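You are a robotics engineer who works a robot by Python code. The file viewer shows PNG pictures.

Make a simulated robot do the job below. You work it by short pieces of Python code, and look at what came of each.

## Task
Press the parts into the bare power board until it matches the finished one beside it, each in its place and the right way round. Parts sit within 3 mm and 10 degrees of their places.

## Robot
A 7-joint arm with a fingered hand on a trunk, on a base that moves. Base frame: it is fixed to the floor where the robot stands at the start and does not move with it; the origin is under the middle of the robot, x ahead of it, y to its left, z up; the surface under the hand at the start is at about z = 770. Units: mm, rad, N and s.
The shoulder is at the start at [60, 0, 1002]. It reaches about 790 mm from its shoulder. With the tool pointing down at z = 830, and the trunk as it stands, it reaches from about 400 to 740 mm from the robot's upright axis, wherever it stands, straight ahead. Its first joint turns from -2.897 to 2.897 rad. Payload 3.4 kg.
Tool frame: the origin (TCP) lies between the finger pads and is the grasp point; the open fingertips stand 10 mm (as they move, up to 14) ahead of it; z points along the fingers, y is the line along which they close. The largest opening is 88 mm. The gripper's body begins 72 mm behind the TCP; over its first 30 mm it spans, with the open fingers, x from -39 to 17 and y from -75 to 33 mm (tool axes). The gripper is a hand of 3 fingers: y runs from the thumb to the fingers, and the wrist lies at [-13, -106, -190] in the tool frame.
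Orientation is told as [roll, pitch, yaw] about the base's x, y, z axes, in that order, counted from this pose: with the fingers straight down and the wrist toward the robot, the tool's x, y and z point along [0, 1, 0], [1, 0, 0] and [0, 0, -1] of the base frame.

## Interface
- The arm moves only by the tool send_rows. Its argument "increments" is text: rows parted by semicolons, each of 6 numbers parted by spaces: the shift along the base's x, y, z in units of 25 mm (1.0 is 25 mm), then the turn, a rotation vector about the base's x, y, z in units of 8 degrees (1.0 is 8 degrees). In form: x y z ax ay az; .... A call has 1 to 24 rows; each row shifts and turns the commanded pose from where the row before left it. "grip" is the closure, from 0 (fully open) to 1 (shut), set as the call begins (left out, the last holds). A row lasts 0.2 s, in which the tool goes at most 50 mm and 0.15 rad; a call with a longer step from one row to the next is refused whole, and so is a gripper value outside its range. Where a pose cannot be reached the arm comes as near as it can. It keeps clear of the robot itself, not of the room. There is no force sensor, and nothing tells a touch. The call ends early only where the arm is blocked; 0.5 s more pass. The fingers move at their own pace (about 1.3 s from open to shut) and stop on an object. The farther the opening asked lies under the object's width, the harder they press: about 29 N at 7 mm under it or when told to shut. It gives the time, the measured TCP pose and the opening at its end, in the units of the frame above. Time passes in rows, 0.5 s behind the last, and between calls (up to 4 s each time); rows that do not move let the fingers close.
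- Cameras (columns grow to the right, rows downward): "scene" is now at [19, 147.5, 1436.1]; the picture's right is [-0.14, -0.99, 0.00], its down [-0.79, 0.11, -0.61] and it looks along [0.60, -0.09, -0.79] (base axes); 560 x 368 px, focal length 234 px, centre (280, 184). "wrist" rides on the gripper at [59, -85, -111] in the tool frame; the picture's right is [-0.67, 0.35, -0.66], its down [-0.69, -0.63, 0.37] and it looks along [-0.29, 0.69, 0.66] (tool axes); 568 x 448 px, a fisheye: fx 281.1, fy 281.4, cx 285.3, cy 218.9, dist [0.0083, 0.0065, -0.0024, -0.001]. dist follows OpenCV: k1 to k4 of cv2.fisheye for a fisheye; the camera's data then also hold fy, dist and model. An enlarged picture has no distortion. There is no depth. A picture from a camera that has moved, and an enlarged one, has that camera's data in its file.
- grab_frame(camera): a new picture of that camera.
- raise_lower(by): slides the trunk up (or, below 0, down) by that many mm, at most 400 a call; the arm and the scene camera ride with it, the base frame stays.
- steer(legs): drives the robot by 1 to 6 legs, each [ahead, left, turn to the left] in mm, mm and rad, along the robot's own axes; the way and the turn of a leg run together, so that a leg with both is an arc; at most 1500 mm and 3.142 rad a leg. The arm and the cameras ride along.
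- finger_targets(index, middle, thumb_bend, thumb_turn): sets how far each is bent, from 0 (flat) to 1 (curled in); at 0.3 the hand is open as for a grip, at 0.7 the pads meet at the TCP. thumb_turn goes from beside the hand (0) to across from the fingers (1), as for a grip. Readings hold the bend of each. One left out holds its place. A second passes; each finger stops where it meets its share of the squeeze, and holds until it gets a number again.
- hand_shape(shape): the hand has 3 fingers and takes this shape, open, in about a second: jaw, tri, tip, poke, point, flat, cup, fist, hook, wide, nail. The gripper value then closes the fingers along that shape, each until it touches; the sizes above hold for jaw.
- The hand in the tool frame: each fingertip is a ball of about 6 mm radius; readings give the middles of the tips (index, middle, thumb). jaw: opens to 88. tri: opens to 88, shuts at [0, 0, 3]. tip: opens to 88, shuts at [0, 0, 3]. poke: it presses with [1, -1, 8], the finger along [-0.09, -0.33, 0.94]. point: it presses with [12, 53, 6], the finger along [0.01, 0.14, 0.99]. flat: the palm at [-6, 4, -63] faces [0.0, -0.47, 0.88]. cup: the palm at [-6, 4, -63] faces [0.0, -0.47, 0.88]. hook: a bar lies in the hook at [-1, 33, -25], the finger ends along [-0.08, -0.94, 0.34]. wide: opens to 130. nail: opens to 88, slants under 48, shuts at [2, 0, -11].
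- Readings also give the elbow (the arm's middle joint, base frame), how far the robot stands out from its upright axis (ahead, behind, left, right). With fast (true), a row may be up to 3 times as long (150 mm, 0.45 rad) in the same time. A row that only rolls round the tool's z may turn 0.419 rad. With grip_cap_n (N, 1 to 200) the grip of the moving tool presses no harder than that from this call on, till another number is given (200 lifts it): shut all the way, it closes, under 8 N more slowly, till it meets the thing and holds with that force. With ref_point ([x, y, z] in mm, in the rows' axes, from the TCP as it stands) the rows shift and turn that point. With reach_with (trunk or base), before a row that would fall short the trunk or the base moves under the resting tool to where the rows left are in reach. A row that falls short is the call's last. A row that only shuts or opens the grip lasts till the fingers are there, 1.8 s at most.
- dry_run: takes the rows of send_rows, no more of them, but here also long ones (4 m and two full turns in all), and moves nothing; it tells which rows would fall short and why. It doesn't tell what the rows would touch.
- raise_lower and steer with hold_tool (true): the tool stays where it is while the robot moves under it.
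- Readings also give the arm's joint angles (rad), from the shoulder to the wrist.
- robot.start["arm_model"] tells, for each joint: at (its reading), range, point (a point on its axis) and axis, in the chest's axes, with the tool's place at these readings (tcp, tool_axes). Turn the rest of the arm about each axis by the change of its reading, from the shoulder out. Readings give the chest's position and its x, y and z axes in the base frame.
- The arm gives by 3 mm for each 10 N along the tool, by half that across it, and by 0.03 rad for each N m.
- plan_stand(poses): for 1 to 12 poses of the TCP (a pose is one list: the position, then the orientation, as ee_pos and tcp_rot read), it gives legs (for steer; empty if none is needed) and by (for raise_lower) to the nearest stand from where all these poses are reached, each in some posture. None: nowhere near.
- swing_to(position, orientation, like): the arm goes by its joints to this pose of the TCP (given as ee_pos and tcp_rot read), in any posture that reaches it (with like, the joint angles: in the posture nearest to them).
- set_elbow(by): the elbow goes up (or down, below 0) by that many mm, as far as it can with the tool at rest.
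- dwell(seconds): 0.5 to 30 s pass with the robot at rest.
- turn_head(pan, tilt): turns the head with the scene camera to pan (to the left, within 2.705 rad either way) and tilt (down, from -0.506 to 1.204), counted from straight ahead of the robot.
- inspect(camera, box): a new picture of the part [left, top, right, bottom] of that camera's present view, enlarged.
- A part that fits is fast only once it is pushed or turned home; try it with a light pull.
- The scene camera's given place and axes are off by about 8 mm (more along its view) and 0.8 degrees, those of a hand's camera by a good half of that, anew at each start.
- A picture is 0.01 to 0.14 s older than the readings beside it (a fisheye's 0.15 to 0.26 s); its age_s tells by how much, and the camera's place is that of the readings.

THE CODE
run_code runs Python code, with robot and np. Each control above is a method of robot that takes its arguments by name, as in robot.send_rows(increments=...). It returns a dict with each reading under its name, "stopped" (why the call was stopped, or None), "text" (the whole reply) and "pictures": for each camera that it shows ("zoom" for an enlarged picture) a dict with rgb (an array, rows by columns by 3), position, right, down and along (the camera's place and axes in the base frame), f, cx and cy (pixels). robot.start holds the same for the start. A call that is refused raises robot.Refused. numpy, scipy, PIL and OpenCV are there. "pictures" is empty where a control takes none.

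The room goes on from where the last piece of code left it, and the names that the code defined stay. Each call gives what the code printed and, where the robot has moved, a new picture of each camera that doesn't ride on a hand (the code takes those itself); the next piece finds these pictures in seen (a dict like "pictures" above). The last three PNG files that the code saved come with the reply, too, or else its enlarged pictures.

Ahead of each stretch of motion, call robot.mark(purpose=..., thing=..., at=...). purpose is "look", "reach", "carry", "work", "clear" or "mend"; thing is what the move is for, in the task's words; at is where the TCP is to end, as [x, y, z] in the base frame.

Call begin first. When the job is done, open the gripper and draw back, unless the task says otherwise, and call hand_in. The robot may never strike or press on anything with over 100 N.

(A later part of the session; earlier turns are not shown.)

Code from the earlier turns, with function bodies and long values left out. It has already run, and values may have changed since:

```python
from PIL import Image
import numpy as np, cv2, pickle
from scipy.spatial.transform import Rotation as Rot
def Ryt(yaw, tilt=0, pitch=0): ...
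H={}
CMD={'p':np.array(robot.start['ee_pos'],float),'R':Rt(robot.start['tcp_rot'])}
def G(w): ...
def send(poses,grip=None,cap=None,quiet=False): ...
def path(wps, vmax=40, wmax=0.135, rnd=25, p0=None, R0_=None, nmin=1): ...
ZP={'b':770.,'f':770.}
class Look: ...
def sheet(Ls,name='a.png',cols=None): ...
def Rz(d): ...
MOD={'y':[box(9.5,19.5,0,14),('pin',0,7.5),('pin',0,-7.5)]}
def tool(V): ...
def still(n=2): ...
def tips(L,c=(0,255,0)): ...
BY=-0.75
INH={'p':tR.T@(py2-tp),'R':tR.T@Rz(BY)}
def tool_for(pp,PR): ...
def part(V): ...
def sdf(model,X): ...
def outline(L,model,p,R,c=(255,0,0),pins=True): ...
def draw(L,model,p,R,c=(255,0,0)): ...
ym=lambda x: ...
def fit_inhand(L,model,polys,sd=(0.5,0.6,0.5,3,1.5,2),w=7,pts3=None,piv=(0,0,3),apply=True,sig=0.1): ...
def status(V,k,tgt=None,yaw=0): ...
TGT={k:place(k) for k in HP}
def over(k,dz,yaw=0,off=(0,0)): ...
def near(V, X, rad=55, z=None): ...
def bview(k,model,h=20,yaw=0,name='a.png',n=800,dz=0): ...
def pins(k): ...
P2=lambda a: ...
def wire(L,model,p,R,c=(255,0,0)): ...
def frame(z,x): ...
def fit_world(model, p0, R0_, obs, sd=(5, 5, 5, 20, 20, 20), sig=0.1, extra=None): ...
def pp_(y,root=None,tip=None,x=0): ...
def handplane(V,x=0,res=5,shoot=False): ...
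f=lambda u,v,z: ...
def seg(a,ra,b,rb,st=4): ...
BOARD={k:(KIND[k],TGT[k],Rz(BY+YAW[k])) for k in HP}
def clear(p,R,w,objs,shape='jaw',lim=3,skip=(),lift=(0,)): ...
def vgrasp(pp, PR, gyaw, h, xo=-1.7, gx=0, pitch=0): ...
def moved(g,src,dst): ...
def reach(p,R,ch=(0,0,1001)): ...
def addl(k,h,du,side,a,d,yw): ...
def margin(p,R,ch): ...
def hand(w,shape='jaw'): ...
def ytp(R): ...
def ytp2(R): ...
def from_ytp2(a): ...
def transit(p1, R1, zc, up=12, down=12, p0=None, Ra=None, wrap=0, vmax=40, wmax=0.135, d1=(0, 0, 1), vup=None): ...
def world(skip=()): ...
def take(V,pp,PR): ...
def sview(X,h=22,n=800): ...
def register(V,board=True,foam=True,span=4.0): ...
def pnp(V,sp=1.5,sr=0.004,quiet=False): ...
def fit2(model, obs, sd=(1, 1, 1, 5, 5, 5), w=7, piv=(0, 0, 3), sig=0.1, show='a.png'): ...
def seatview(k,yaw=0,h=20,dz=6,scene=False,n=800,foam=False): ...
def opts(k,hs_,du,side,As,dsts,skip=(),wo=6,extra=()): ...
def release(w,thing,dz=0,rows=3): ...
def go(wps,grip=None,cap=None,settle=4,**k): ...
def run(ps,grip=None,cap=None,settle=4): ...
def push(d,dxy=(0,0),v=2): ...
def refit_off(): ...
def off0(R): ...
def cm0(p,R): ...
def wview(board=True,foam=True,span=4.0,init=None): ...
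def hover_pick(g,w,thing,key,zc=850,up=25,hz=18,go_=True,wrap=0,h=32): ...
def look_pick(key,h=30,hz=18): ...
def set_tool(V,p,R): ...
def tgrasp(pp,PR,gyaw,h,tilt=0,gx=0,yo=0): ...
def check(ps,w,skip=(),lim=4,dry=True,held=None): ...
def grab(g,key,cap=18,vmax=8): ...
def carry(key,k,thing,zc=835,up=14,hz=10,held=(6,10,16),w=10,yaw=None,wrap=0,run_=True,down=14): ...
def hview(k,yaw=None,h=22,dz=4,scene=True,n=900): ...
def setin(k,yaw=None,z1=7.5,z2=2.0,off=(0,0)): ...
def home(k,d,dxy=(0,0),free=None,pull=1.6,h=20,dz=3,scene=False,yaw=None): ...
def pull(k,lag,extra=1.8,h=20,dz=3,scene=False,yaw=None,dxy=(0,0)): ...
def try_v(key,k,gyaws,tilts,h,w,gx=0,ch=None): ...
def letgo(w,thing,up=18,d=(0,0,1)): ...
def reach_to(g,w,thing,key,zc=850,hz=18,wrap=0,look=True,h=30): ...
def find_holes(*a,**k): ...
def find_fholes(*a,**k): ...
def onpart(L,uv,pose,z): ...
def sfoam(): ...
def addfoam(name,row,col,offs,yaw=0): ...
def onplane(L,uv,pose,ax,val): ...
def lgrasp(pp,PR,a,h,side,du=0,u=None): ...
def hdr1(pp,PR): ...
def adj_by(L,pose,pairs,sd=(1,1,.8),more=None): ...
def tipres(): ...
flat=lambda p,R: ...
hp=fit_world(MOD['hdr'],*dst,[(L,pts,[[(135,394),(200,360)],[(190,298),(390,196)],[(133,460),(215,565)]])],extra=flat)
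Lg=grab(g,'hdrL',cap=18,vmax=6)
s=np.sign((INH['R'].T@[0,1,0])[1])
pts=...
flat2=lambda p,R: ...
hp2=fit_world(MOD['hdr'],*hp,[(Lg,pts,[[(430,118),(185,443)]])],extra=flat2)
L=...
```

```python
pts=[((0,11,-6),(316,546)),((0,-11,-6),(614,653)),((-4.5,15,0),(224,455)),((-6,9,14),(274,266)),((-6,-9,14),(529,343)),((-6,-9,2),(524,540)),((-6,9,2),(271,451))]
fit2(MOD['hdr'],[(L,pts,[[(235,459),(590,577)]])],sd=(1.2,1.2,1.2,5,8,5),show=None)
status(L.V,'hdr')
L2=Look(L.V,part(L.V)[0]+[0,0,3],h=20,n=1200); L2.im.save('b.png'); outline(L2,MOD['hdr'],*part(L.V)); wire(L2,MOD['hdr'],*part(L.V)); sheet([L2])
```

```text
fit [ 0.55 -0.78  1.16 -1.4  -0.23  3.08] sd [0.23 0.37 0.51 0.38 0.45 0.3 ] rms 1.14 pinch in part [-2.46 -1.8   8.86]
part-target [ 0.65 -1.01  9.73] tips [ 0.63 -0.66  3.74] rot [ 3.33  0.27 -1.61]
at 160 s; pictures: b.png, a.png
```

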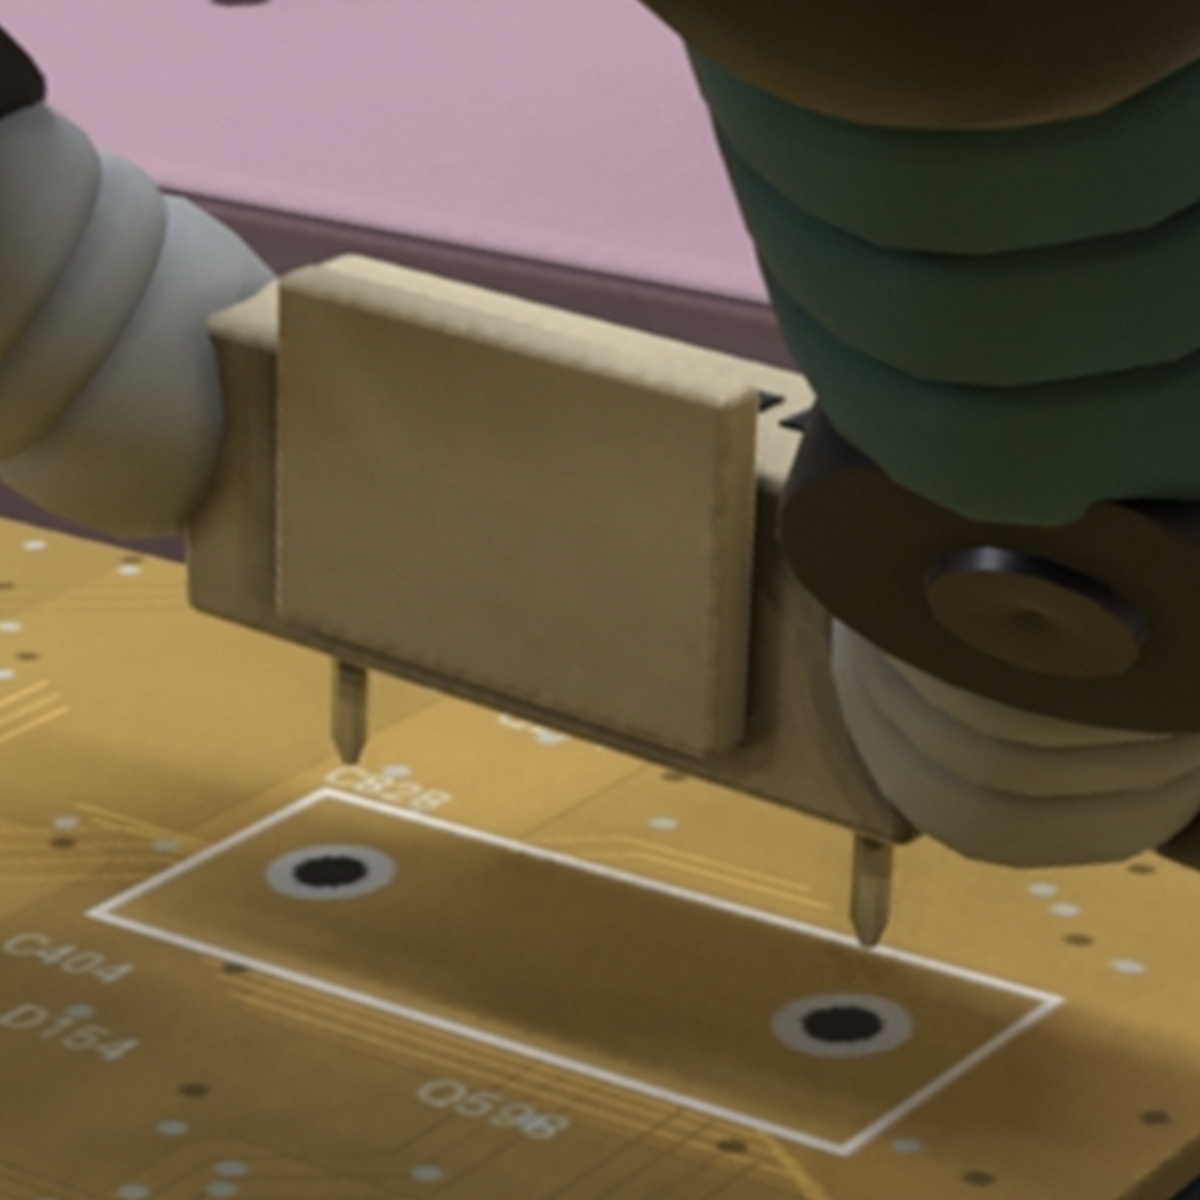

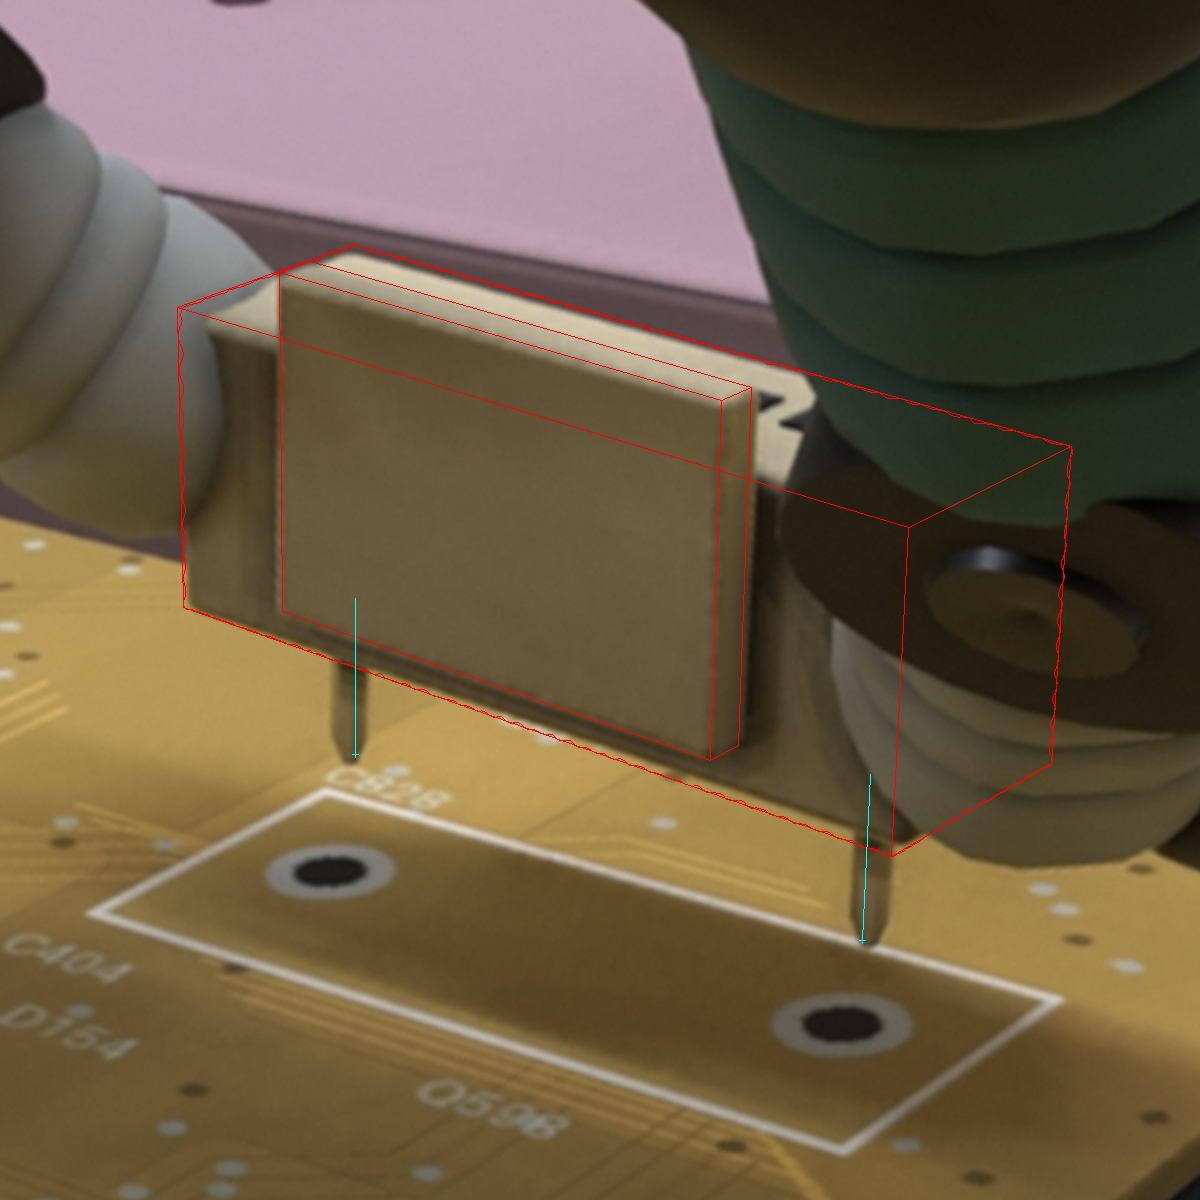

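```python
L2.reset()
pts=[((0,11,-6),(349,765)),((0,-11,-6),(869,947))]*2+[((-4.4,14.9,0.1),(189,605)),((-4.4,-14.9,0.1),(898,843)),((-5.9,8.9,13.9),(280,285)),((-5.9,-8.9,13.9),(722,405)),((-5.9,-8.9,2.1),(710,755)),((-5.9,8.9,2.1),(278,615)),((4.4,14.9,10.9),(352,254))]
fit2(MOD['hdr'],[(L2,pts,None)],sd=(1.0,1.0,1.0,5,8,5),show=None)
status(L2.V,'hdr'); wire(L2,MOD['hdr'],*part(L2.V)); sheet([L2])
print([H['hdr',i] for i in (0,1)])
```

```text
fit [ 0.25 -0.3  -0.4   0.02  0.42 -0.72] sd [0.12 0.19 0.27 0.19 0.23 0.14] rms 1.49 pinch in part [-2.02 -1.48  8.71]
part-target [ 0.12 -1.37  9.83] tips [ 0.05 -1.07  3.84] rot [ 2.85  0.68 -1.06]
[array([464.61,  38.18, 771.97]), array([464.31,  16.18, 771.97])]
at 160 s; pictures: a.png
```

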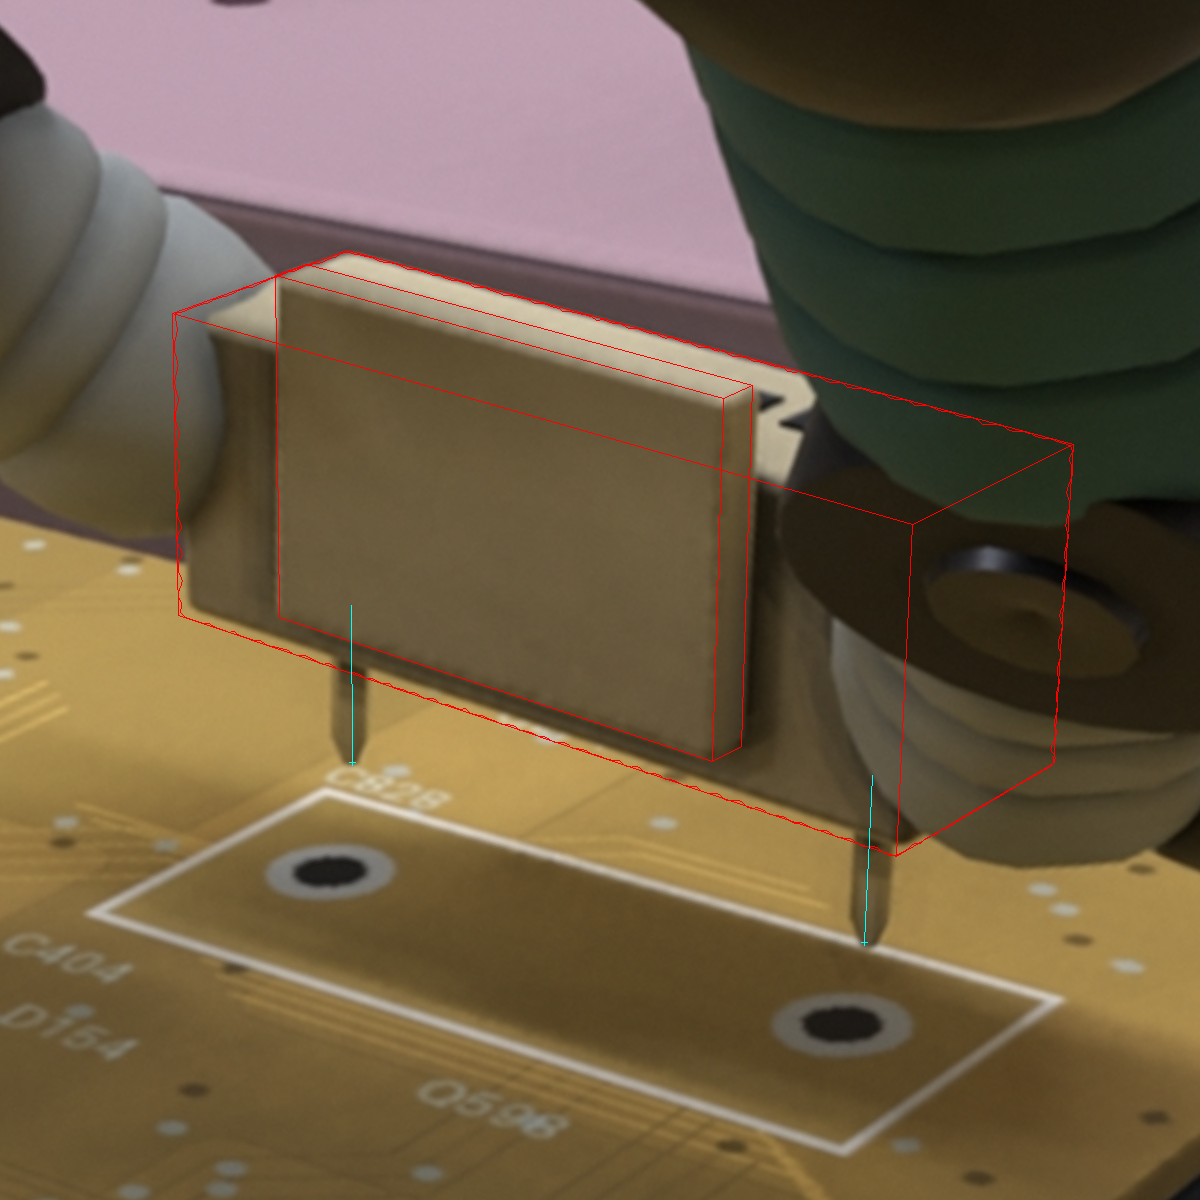

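```python
robot.mark(purpose='carry',thing='cream header',at=list(tool_for(TGT['hdr'],Rz(BY))[0]))
go([over('hdr',7.6)],vmax=3); L,LS=hview('hdr',h=20,dz=2,scene=False,n=1100)
```

```text
t 161.4 pos [463.6  23.8 787.8] rpy [-40.11   0.86  91.27] w 25.8 err [ 2.66 -1.14 -0.05] [ 0.3   0.1  -0.15] stopped None
pnp n 27 rms 0.54 max 2.4 sd [0.02 0.03 0.02]
tool [461.07  26.55 790.22] [-39.96   0.67  91.46] minus cmd [0.13 1.61 2.36] [0.49 0.25 0.04]
part-target [0.6  0.89 7.24] tips [0.61 0.91 1.24] rot [ 0.2  -0.18  0.14]
at 161 s; pictures: scene, a.png
```

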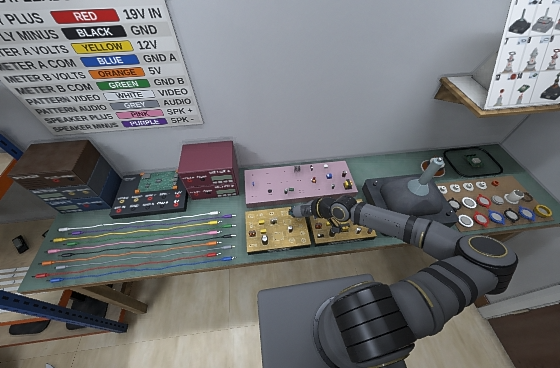

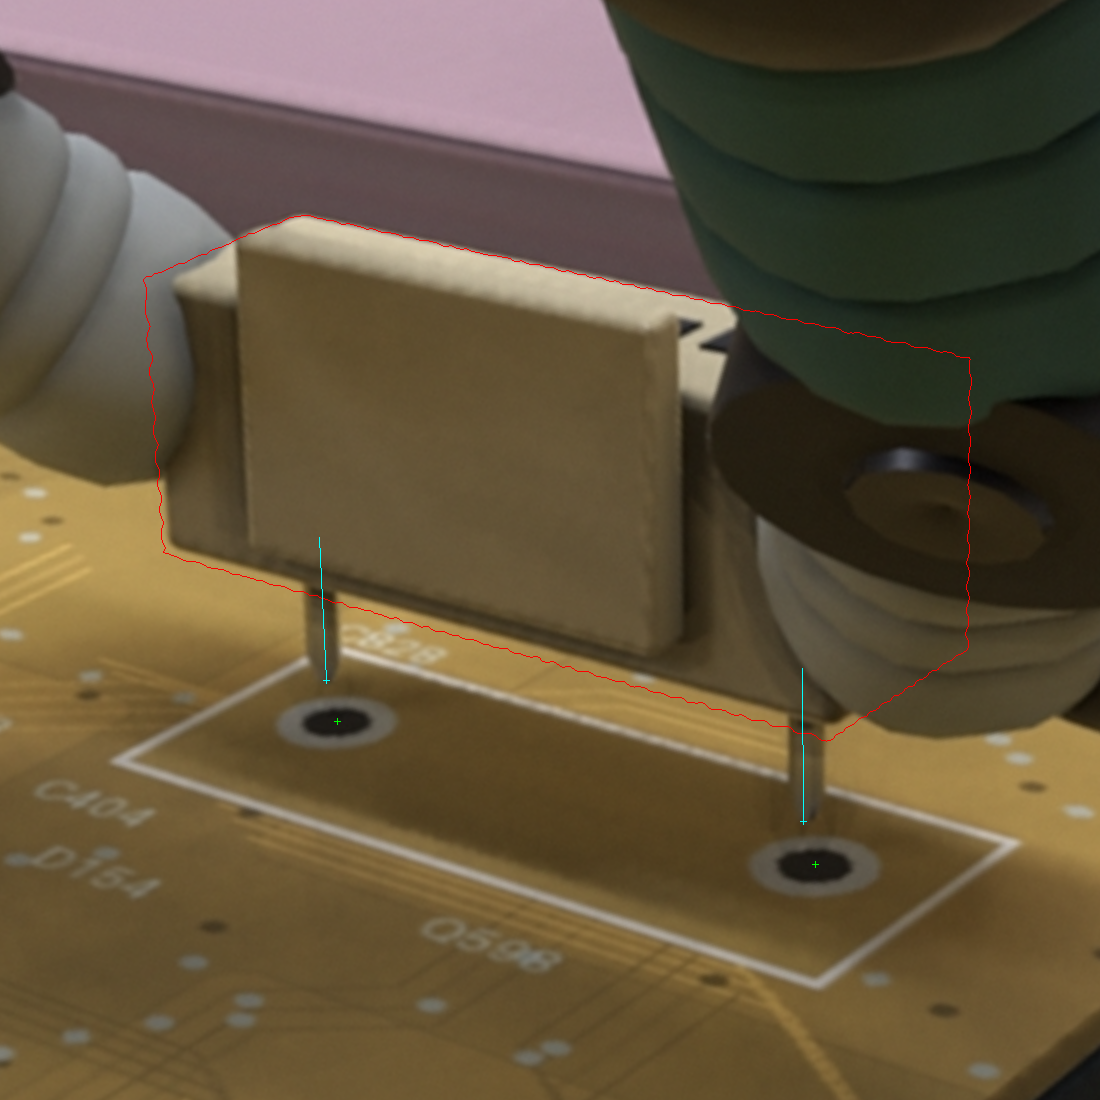

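```python
robot.mark(purpose='work',thing='cream header',at=list(tool_for(TGT['hdr'],Rz(BY))[0]))
setin('hdr',z1=6.8,z2=2.0); L=seatview('hdr',dz=1,n=1000)
```

```text
t 163.5 pos [462.2  22.9 784.8] rpy [-39.94   1.32  91.27] w 25.4 err [ 1.82 -1.21  2.17] [ 0.04  0.08 -0.01] stopped None
[[0.2, 19.4, 3.0], [-6.7, -2.1, -49.6], [0.4, -17.6, 2.2]]
pnp n 27 rms 0.49 max 2.4 sd [0.02 0.03 0.02]
tool [460.42  25.14 787.08] [-39.94   1.16  91.41] minus cmd [0.04 1.03 4.45] [0.2  0.08 0.12]
part-target [-0.05 -0.62  4.09] tips [-0.03 -0.65 -1.91] rot [-0.29 -0.17  0.09]
at 164 s; pictures: scene, a.png
```

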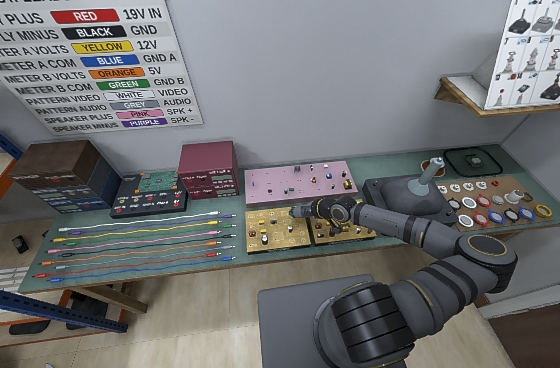

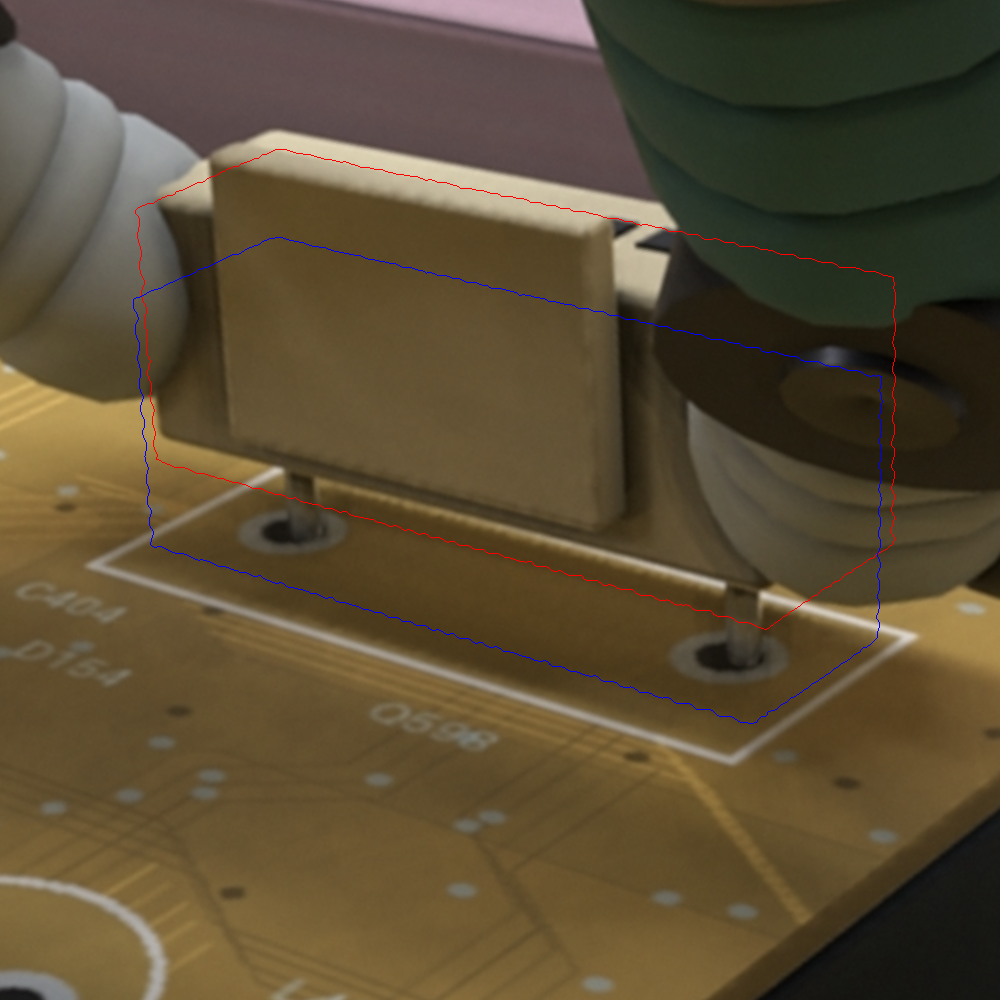

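```python
L,lag=home('hdr',7.3,(0,0.6),free=2.5,dz=0)
```

```text
t 165.6 pos [461.9  24.1 779.9] rpy [-39.99   1.09  91.27] w 24.8 err [ 1.52 -0.61  4.57] [ 0.27  0.03 -0.01] stopped None
[[0.4, 19.0, 3.2], [-6.7, -2.1, -49.6], [0.4, -17.6, 2.2]]
pnp n 25 rms 0.74 max 3.1 sd [0.02 0.03 0.02]
tool [459.51  25.86 781.7 ] [-40.11   0.99  91.33] minus cmd [-0.87  1.15  6.37] [ 0.37 -0.09  0.05]
part-target [-0.93  0.12 -1.27] tips [-0.89  0.11 -7.27] rot [-0.12 -0.34  0.02]
lag 3.868714231997501
at 166 s; pictures: scene, a.png
```

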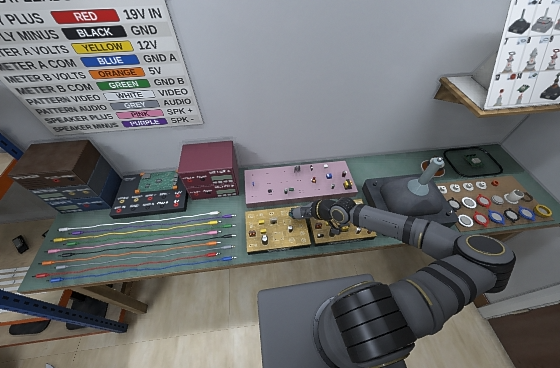

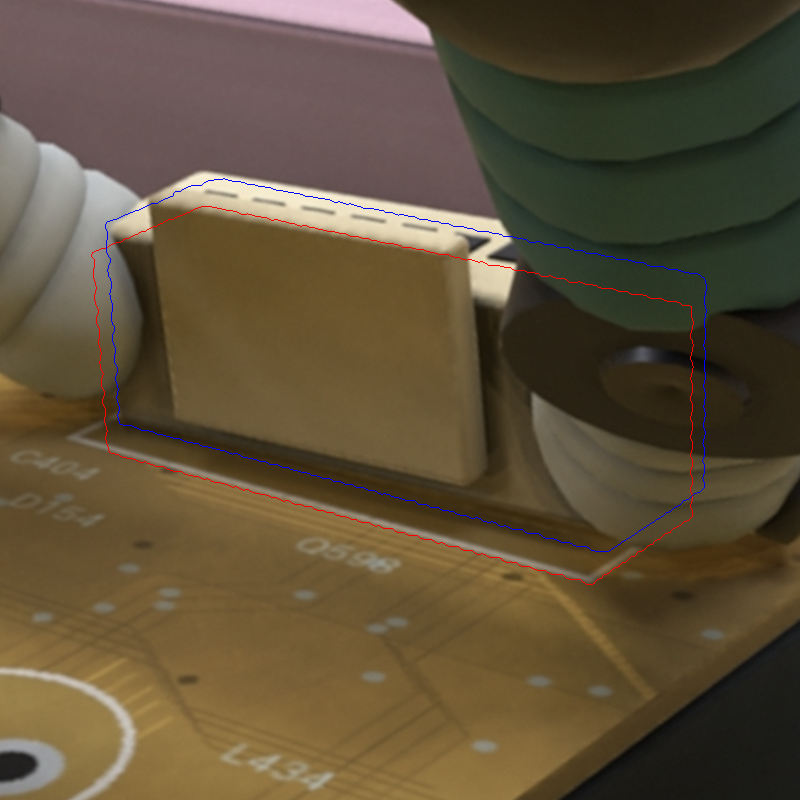

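```python
L2=Look(L.V,TGT['hdr']+[0,0,5],h=19,n=1300); L2.im.save('b.png'); tips(L2); wire(L2,MOD['hdr'],TGT['hdr'],Rz(BY),(0,0,255)); sheet([L2])
```

```text
at 166 s; pictures: b.png, a.png
```

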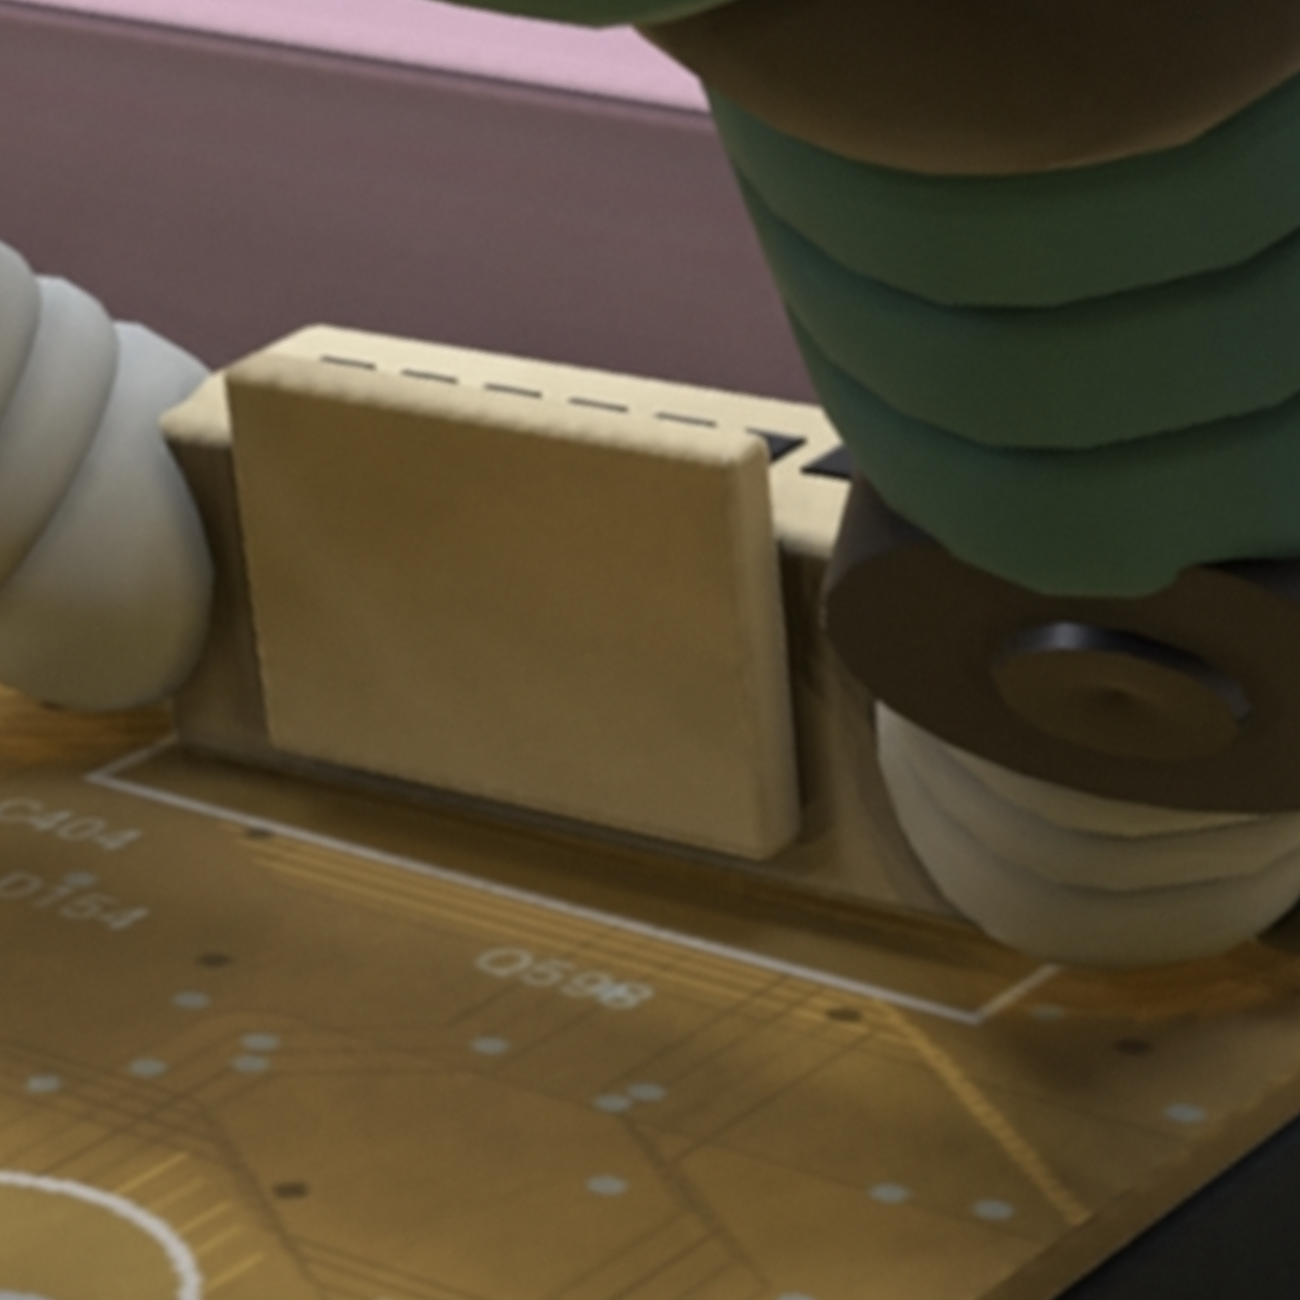

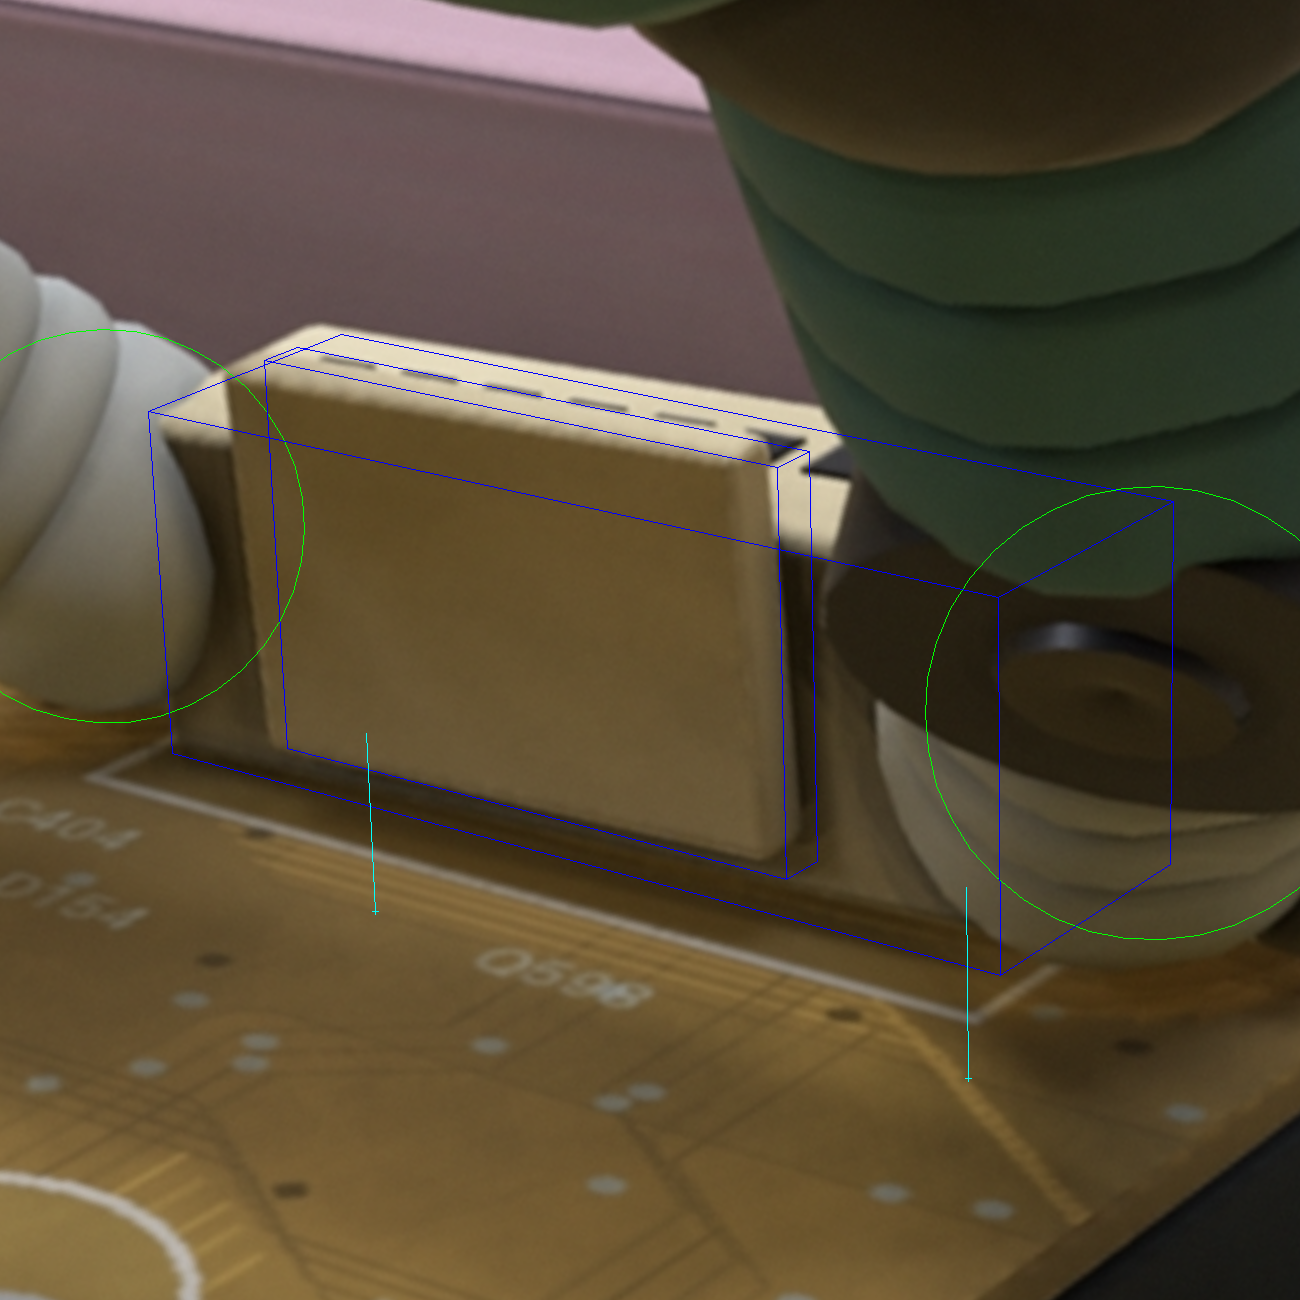

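```python
L2.reset()
pts=[((-4.4,14.9,0.1),(176,738)),((-5.9,8.9,13.9),(226,376)),((-5.9,-8.9,13.9),(738,457)),((-5.9,-8.9,2.1),(760,858)),((-5.9,8.9,2.1),(272,743)),((4.4,14.9,10.9),(320,323))]
inh=lambda p,R: np.r_[(p[:2]-TGT['hdr'][:2])/0.3]
q=fit_world(MOD['hdr'],TGT['hdr'],Rz(BY),[(L2,pts,None)],extra=inh); print(q[0]-TGT['hdr'],np.degrees(Rot.from_matrix(q[1]@Rz(BY).T).as_rotvec()))
```

```text
p [464.38  27.51 772.65] z [-0.07  0.02  1.  ] y [ 0.03  1.   -0.02] rms 1.71 sd [0.21 0.17 0.11 0.16 0.32 0.21]
[-0.08  0.33  0.67] [-1.37 -3.77 -0.88]
at 166 s; pictures: none, as the robot has not moved
```

```python
dR=Rot.from_rotvec(np.radians([1.8,3.0,0])).as_matrix(); c=TGT['hdr']-off0(CMD['R'])-[0,0,3.9]
r=go([(c+dR@(CMD['p']-c)+[0.9,0,-2.0],dR@CMD['R'])],vmax=1.2,wmax=0.03); print(r['fingertips'])
L=seatview('hdr',dz=1,n=1000); lag=(tool(L.V)[0]-CMD['p'])[2]-2.5; print(lag)
```

```text
t 167.3 pos [462.2  23.6 779.5] rpy [-37.01  -0.46  91.33] w 24.8 err [ 0.39 -0.79  5.97] [-0.05  0.04  0.03] stopped None
[[-0.1, 19.4, 2.8], [-6.7, -2.1, -49.6], [-0.9, -17.3, 2.3]]
pnp n 24 rms 0.48 max 1.6 sd [0.03 0.03 0.02]
tool [459.9   25.42 781.33] [-37.11  -0.7   91.43] minus cmd [-1.91  1.03  7.8 ] [ 0.19 -0.05  0.13]
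part-target [-1.12 -0.   -1.8 ] tips [-1.41  0.16 -7.79] rot [1.49 2.7  0.11]
5.29768196303462
at 167 s; pictures: scene, a.png
```

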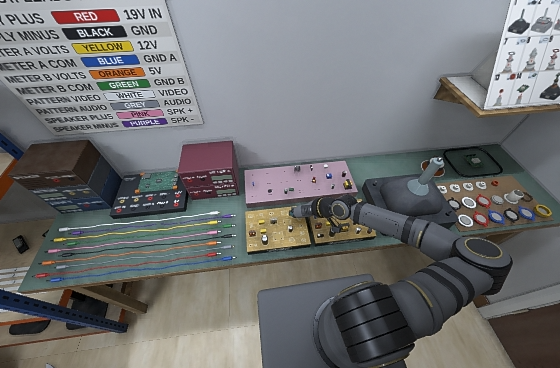

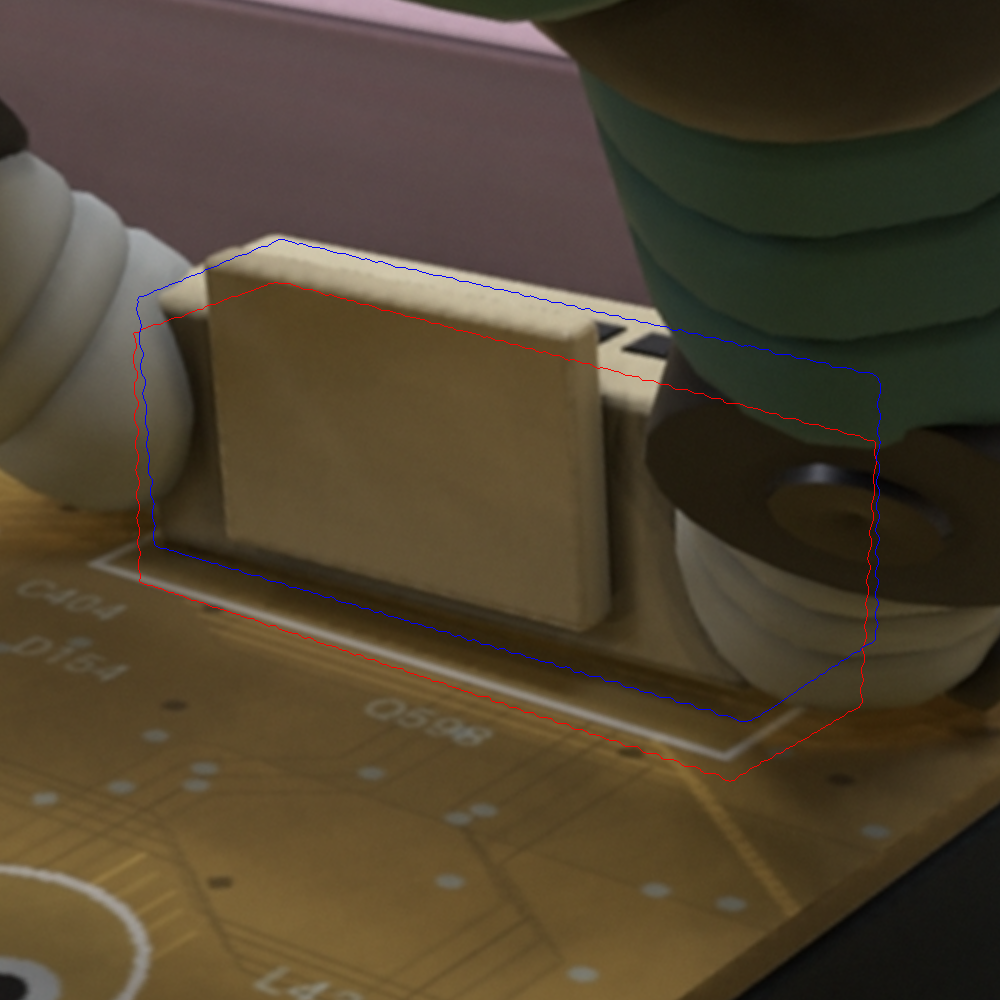

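```python
L.reset()
pts=[((-4.4,14.9,0.1),(158,537)),((-5.9,8.9,13.9),(207,264)),((-5.9,-8.9,13.9),(574,333)),((-5.9,-8.9,2.1),(582,631)),((-5.9,8.9,2.1),(228,538)),((4.4,14.9,10.9),(277,234))]
q=fit_world(MOD['hdr'],TGT['hdr'],Rz(BY),[(L,pts,None)],extra=inh); print(q[0]-TGT['hdr'],np.degrees(Rot.from_matrix(q[1]@Rz(BY).T).as_rotvec()))
L2=Look(L.V,TGT['hdr']+[0,-14,4],h=20,n=1300); L2.im=Image.fromarray(np.clip(255*(np.array(L2.im)/255.)**0.6,0,255).astype(np.uint8)); L2.im.save('b.png')
```

```text
p [464.34  27.27 772.51] z [-0.01  0.02  1.  ] y [ 0.02  1.   -0.02] rms 0.97 sd [0.22 0.19 0.13 0.22 0.44 0.27]
[-0.12  0.09  0.54] [-1.29 -0.47 -0.6 ]
at 167 s; pictures: b.png
```

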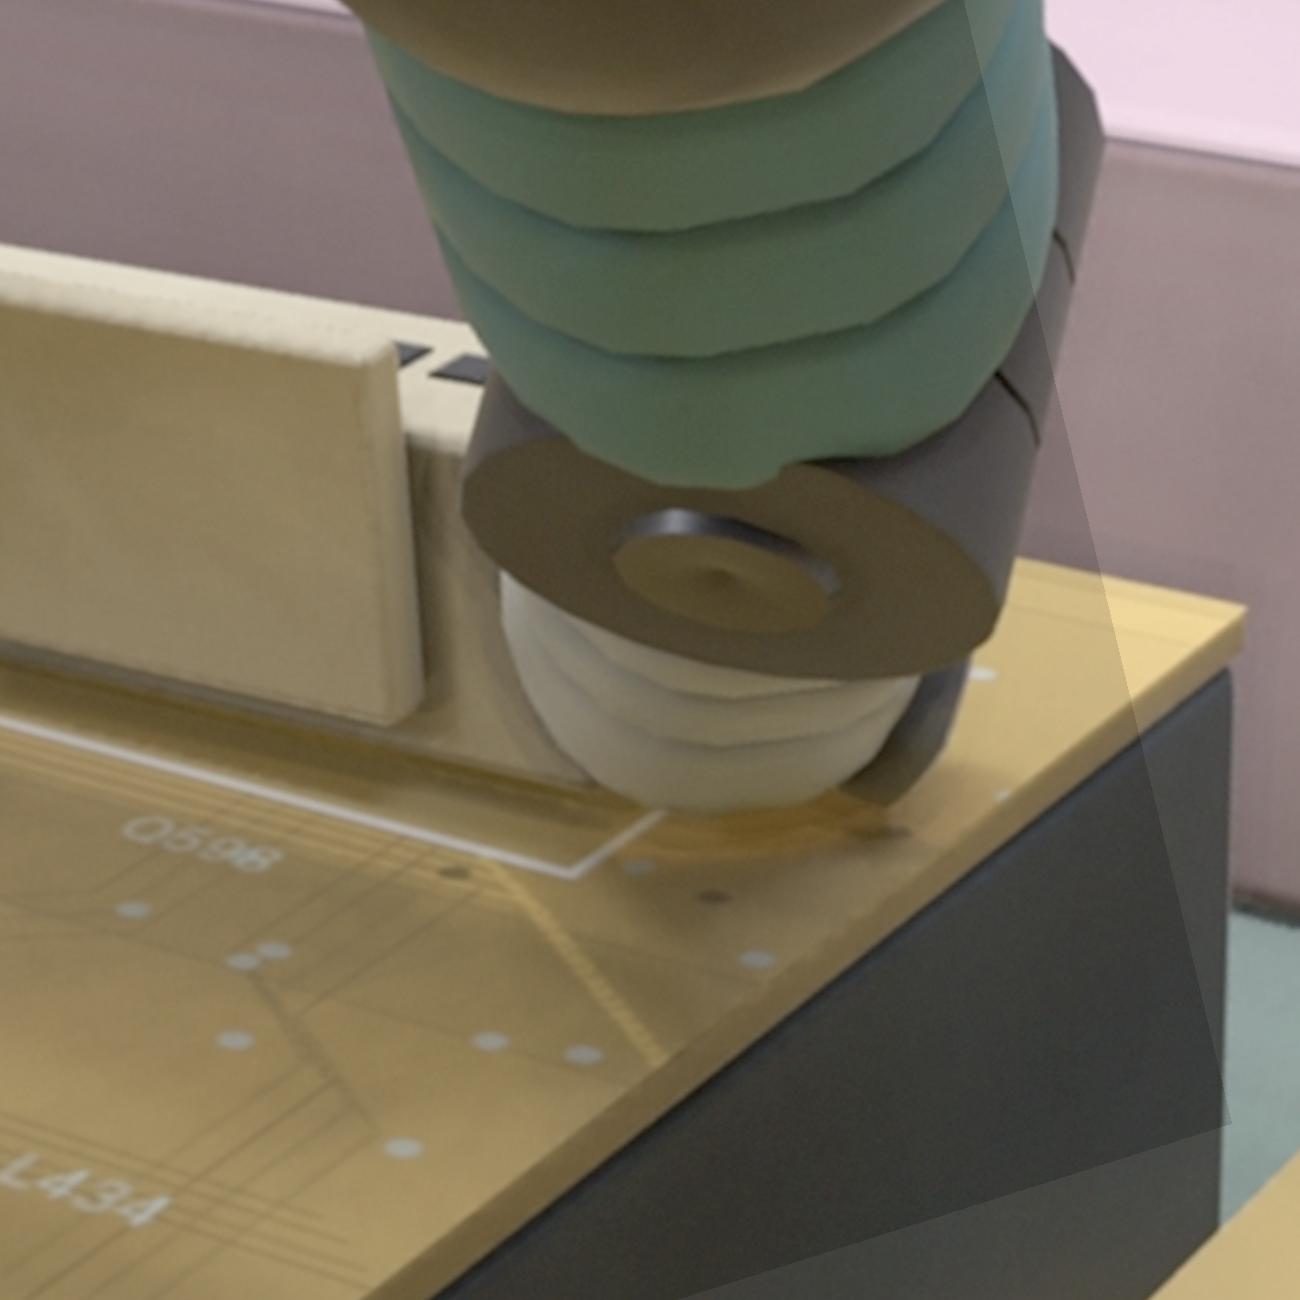

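```python
Rp=Rz(BY)@Ryt(90,-22); wp=12
pc=TGT['hdr']+Rz(BY)@[0.9,0,11+6]   # ball centres
pp=pc-Rp@[0.3,0,2.8]
print(clear(pp+[0,0,0.6],Rp,wp,{**world(),'hdr':BOARD['hdr']},'tip',2.5))
robot.mark(purpose='work',thing='cream header (finishing press on its top)',at=list(pp))
p1=CMD['p']+[-1.5,0,5.0]
send([(p1,CMD['R'])],quiet=True)
send(still(2)+path([cm0(pp+[0,0,4.5],Rp)],vmax=5,wmax=0.07),grip=G(35),quiet=True)
r=send(still(4),grip=G(wp)); print(r['fingertips'])
V=wview(foam=False); L=Look(V,TGT['hdr']+[0,0,10],h=24,n=1000); tips(L); outline(L,MOD['hdr'],TGT['hdr'],Rz(BY),(0,0,255),False); sheet([L])
```

```text
{'hdr': -0.0}
t 172.7 pos [467.   24.4 794.2] rpy [-22.06  -0.17  88.98] w 9.9 err [ 1.75 -1.34  0.84] [ 0.17 -0.06 -0.27] stopped None
[[1.1, 11.7, 4.5], [-7.7, -3.2, -40.3], [0.2, -12.8, 3.1]]
pnp n 25 rms 0.38 max 1.2 sd [0.04 0.04 0.03]
tool [465.35  26.58 796.6 ] [-21.96  -0.24  89.15] minus cmd [0.1  0.84 3.25] [ 0.24  0.03 -0.1 ]
at 173 s; pictures: scene, a.png
```

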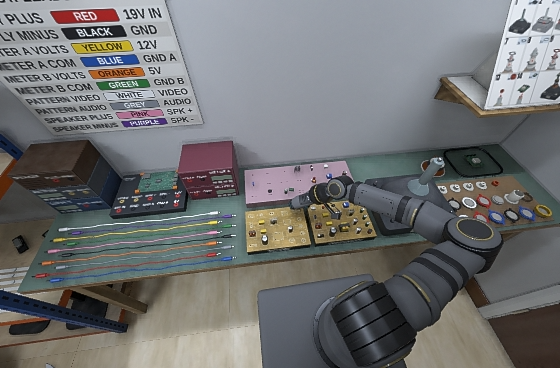

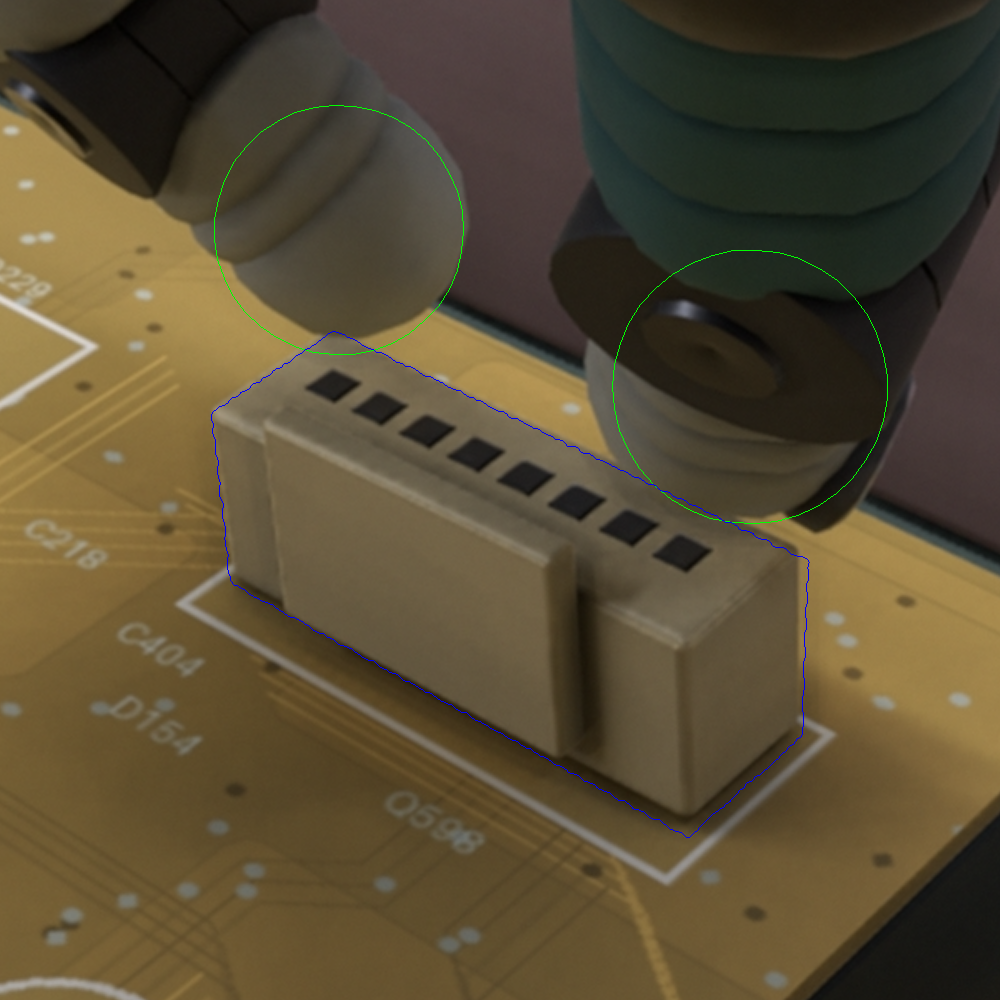

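```python
print(pp)
push(10,(0,-0.3),v=2.5); V=wview(foam=False,span=6); L=Look(V,TGT['hdr']+[0,0,7],h=22,n=1000); outline(L,MOD['hdr'],TGT['hdr'],Rz(BY),(0,0,255),False); sheet([L])
```

```text
[464.59  27.18 791.68]
t 175.3 pos [466.6  23.5 789.8] rpy [-22.29  -0.34  88.87] w 13.3 err [ 1.35 -1.94  6.44] [ 0.34 -0.29 -0.39] stopped None
[[0.6, 5.6, 0.4], [-8.3, -3.6, -43.3], [0.0, -12.6, 2.4]]
pnp n 25 rms 0.38 max 1.1 sd [0.03 0.04 0.03]
tool [465.33  27.28 792.6 ] [-22.39  -0.74  89.05] minus cmd [0.08 1.84 9.25] [ 0.73 -0.41 -0.2 ]
at 175 s; pictures: scene, a.png
```

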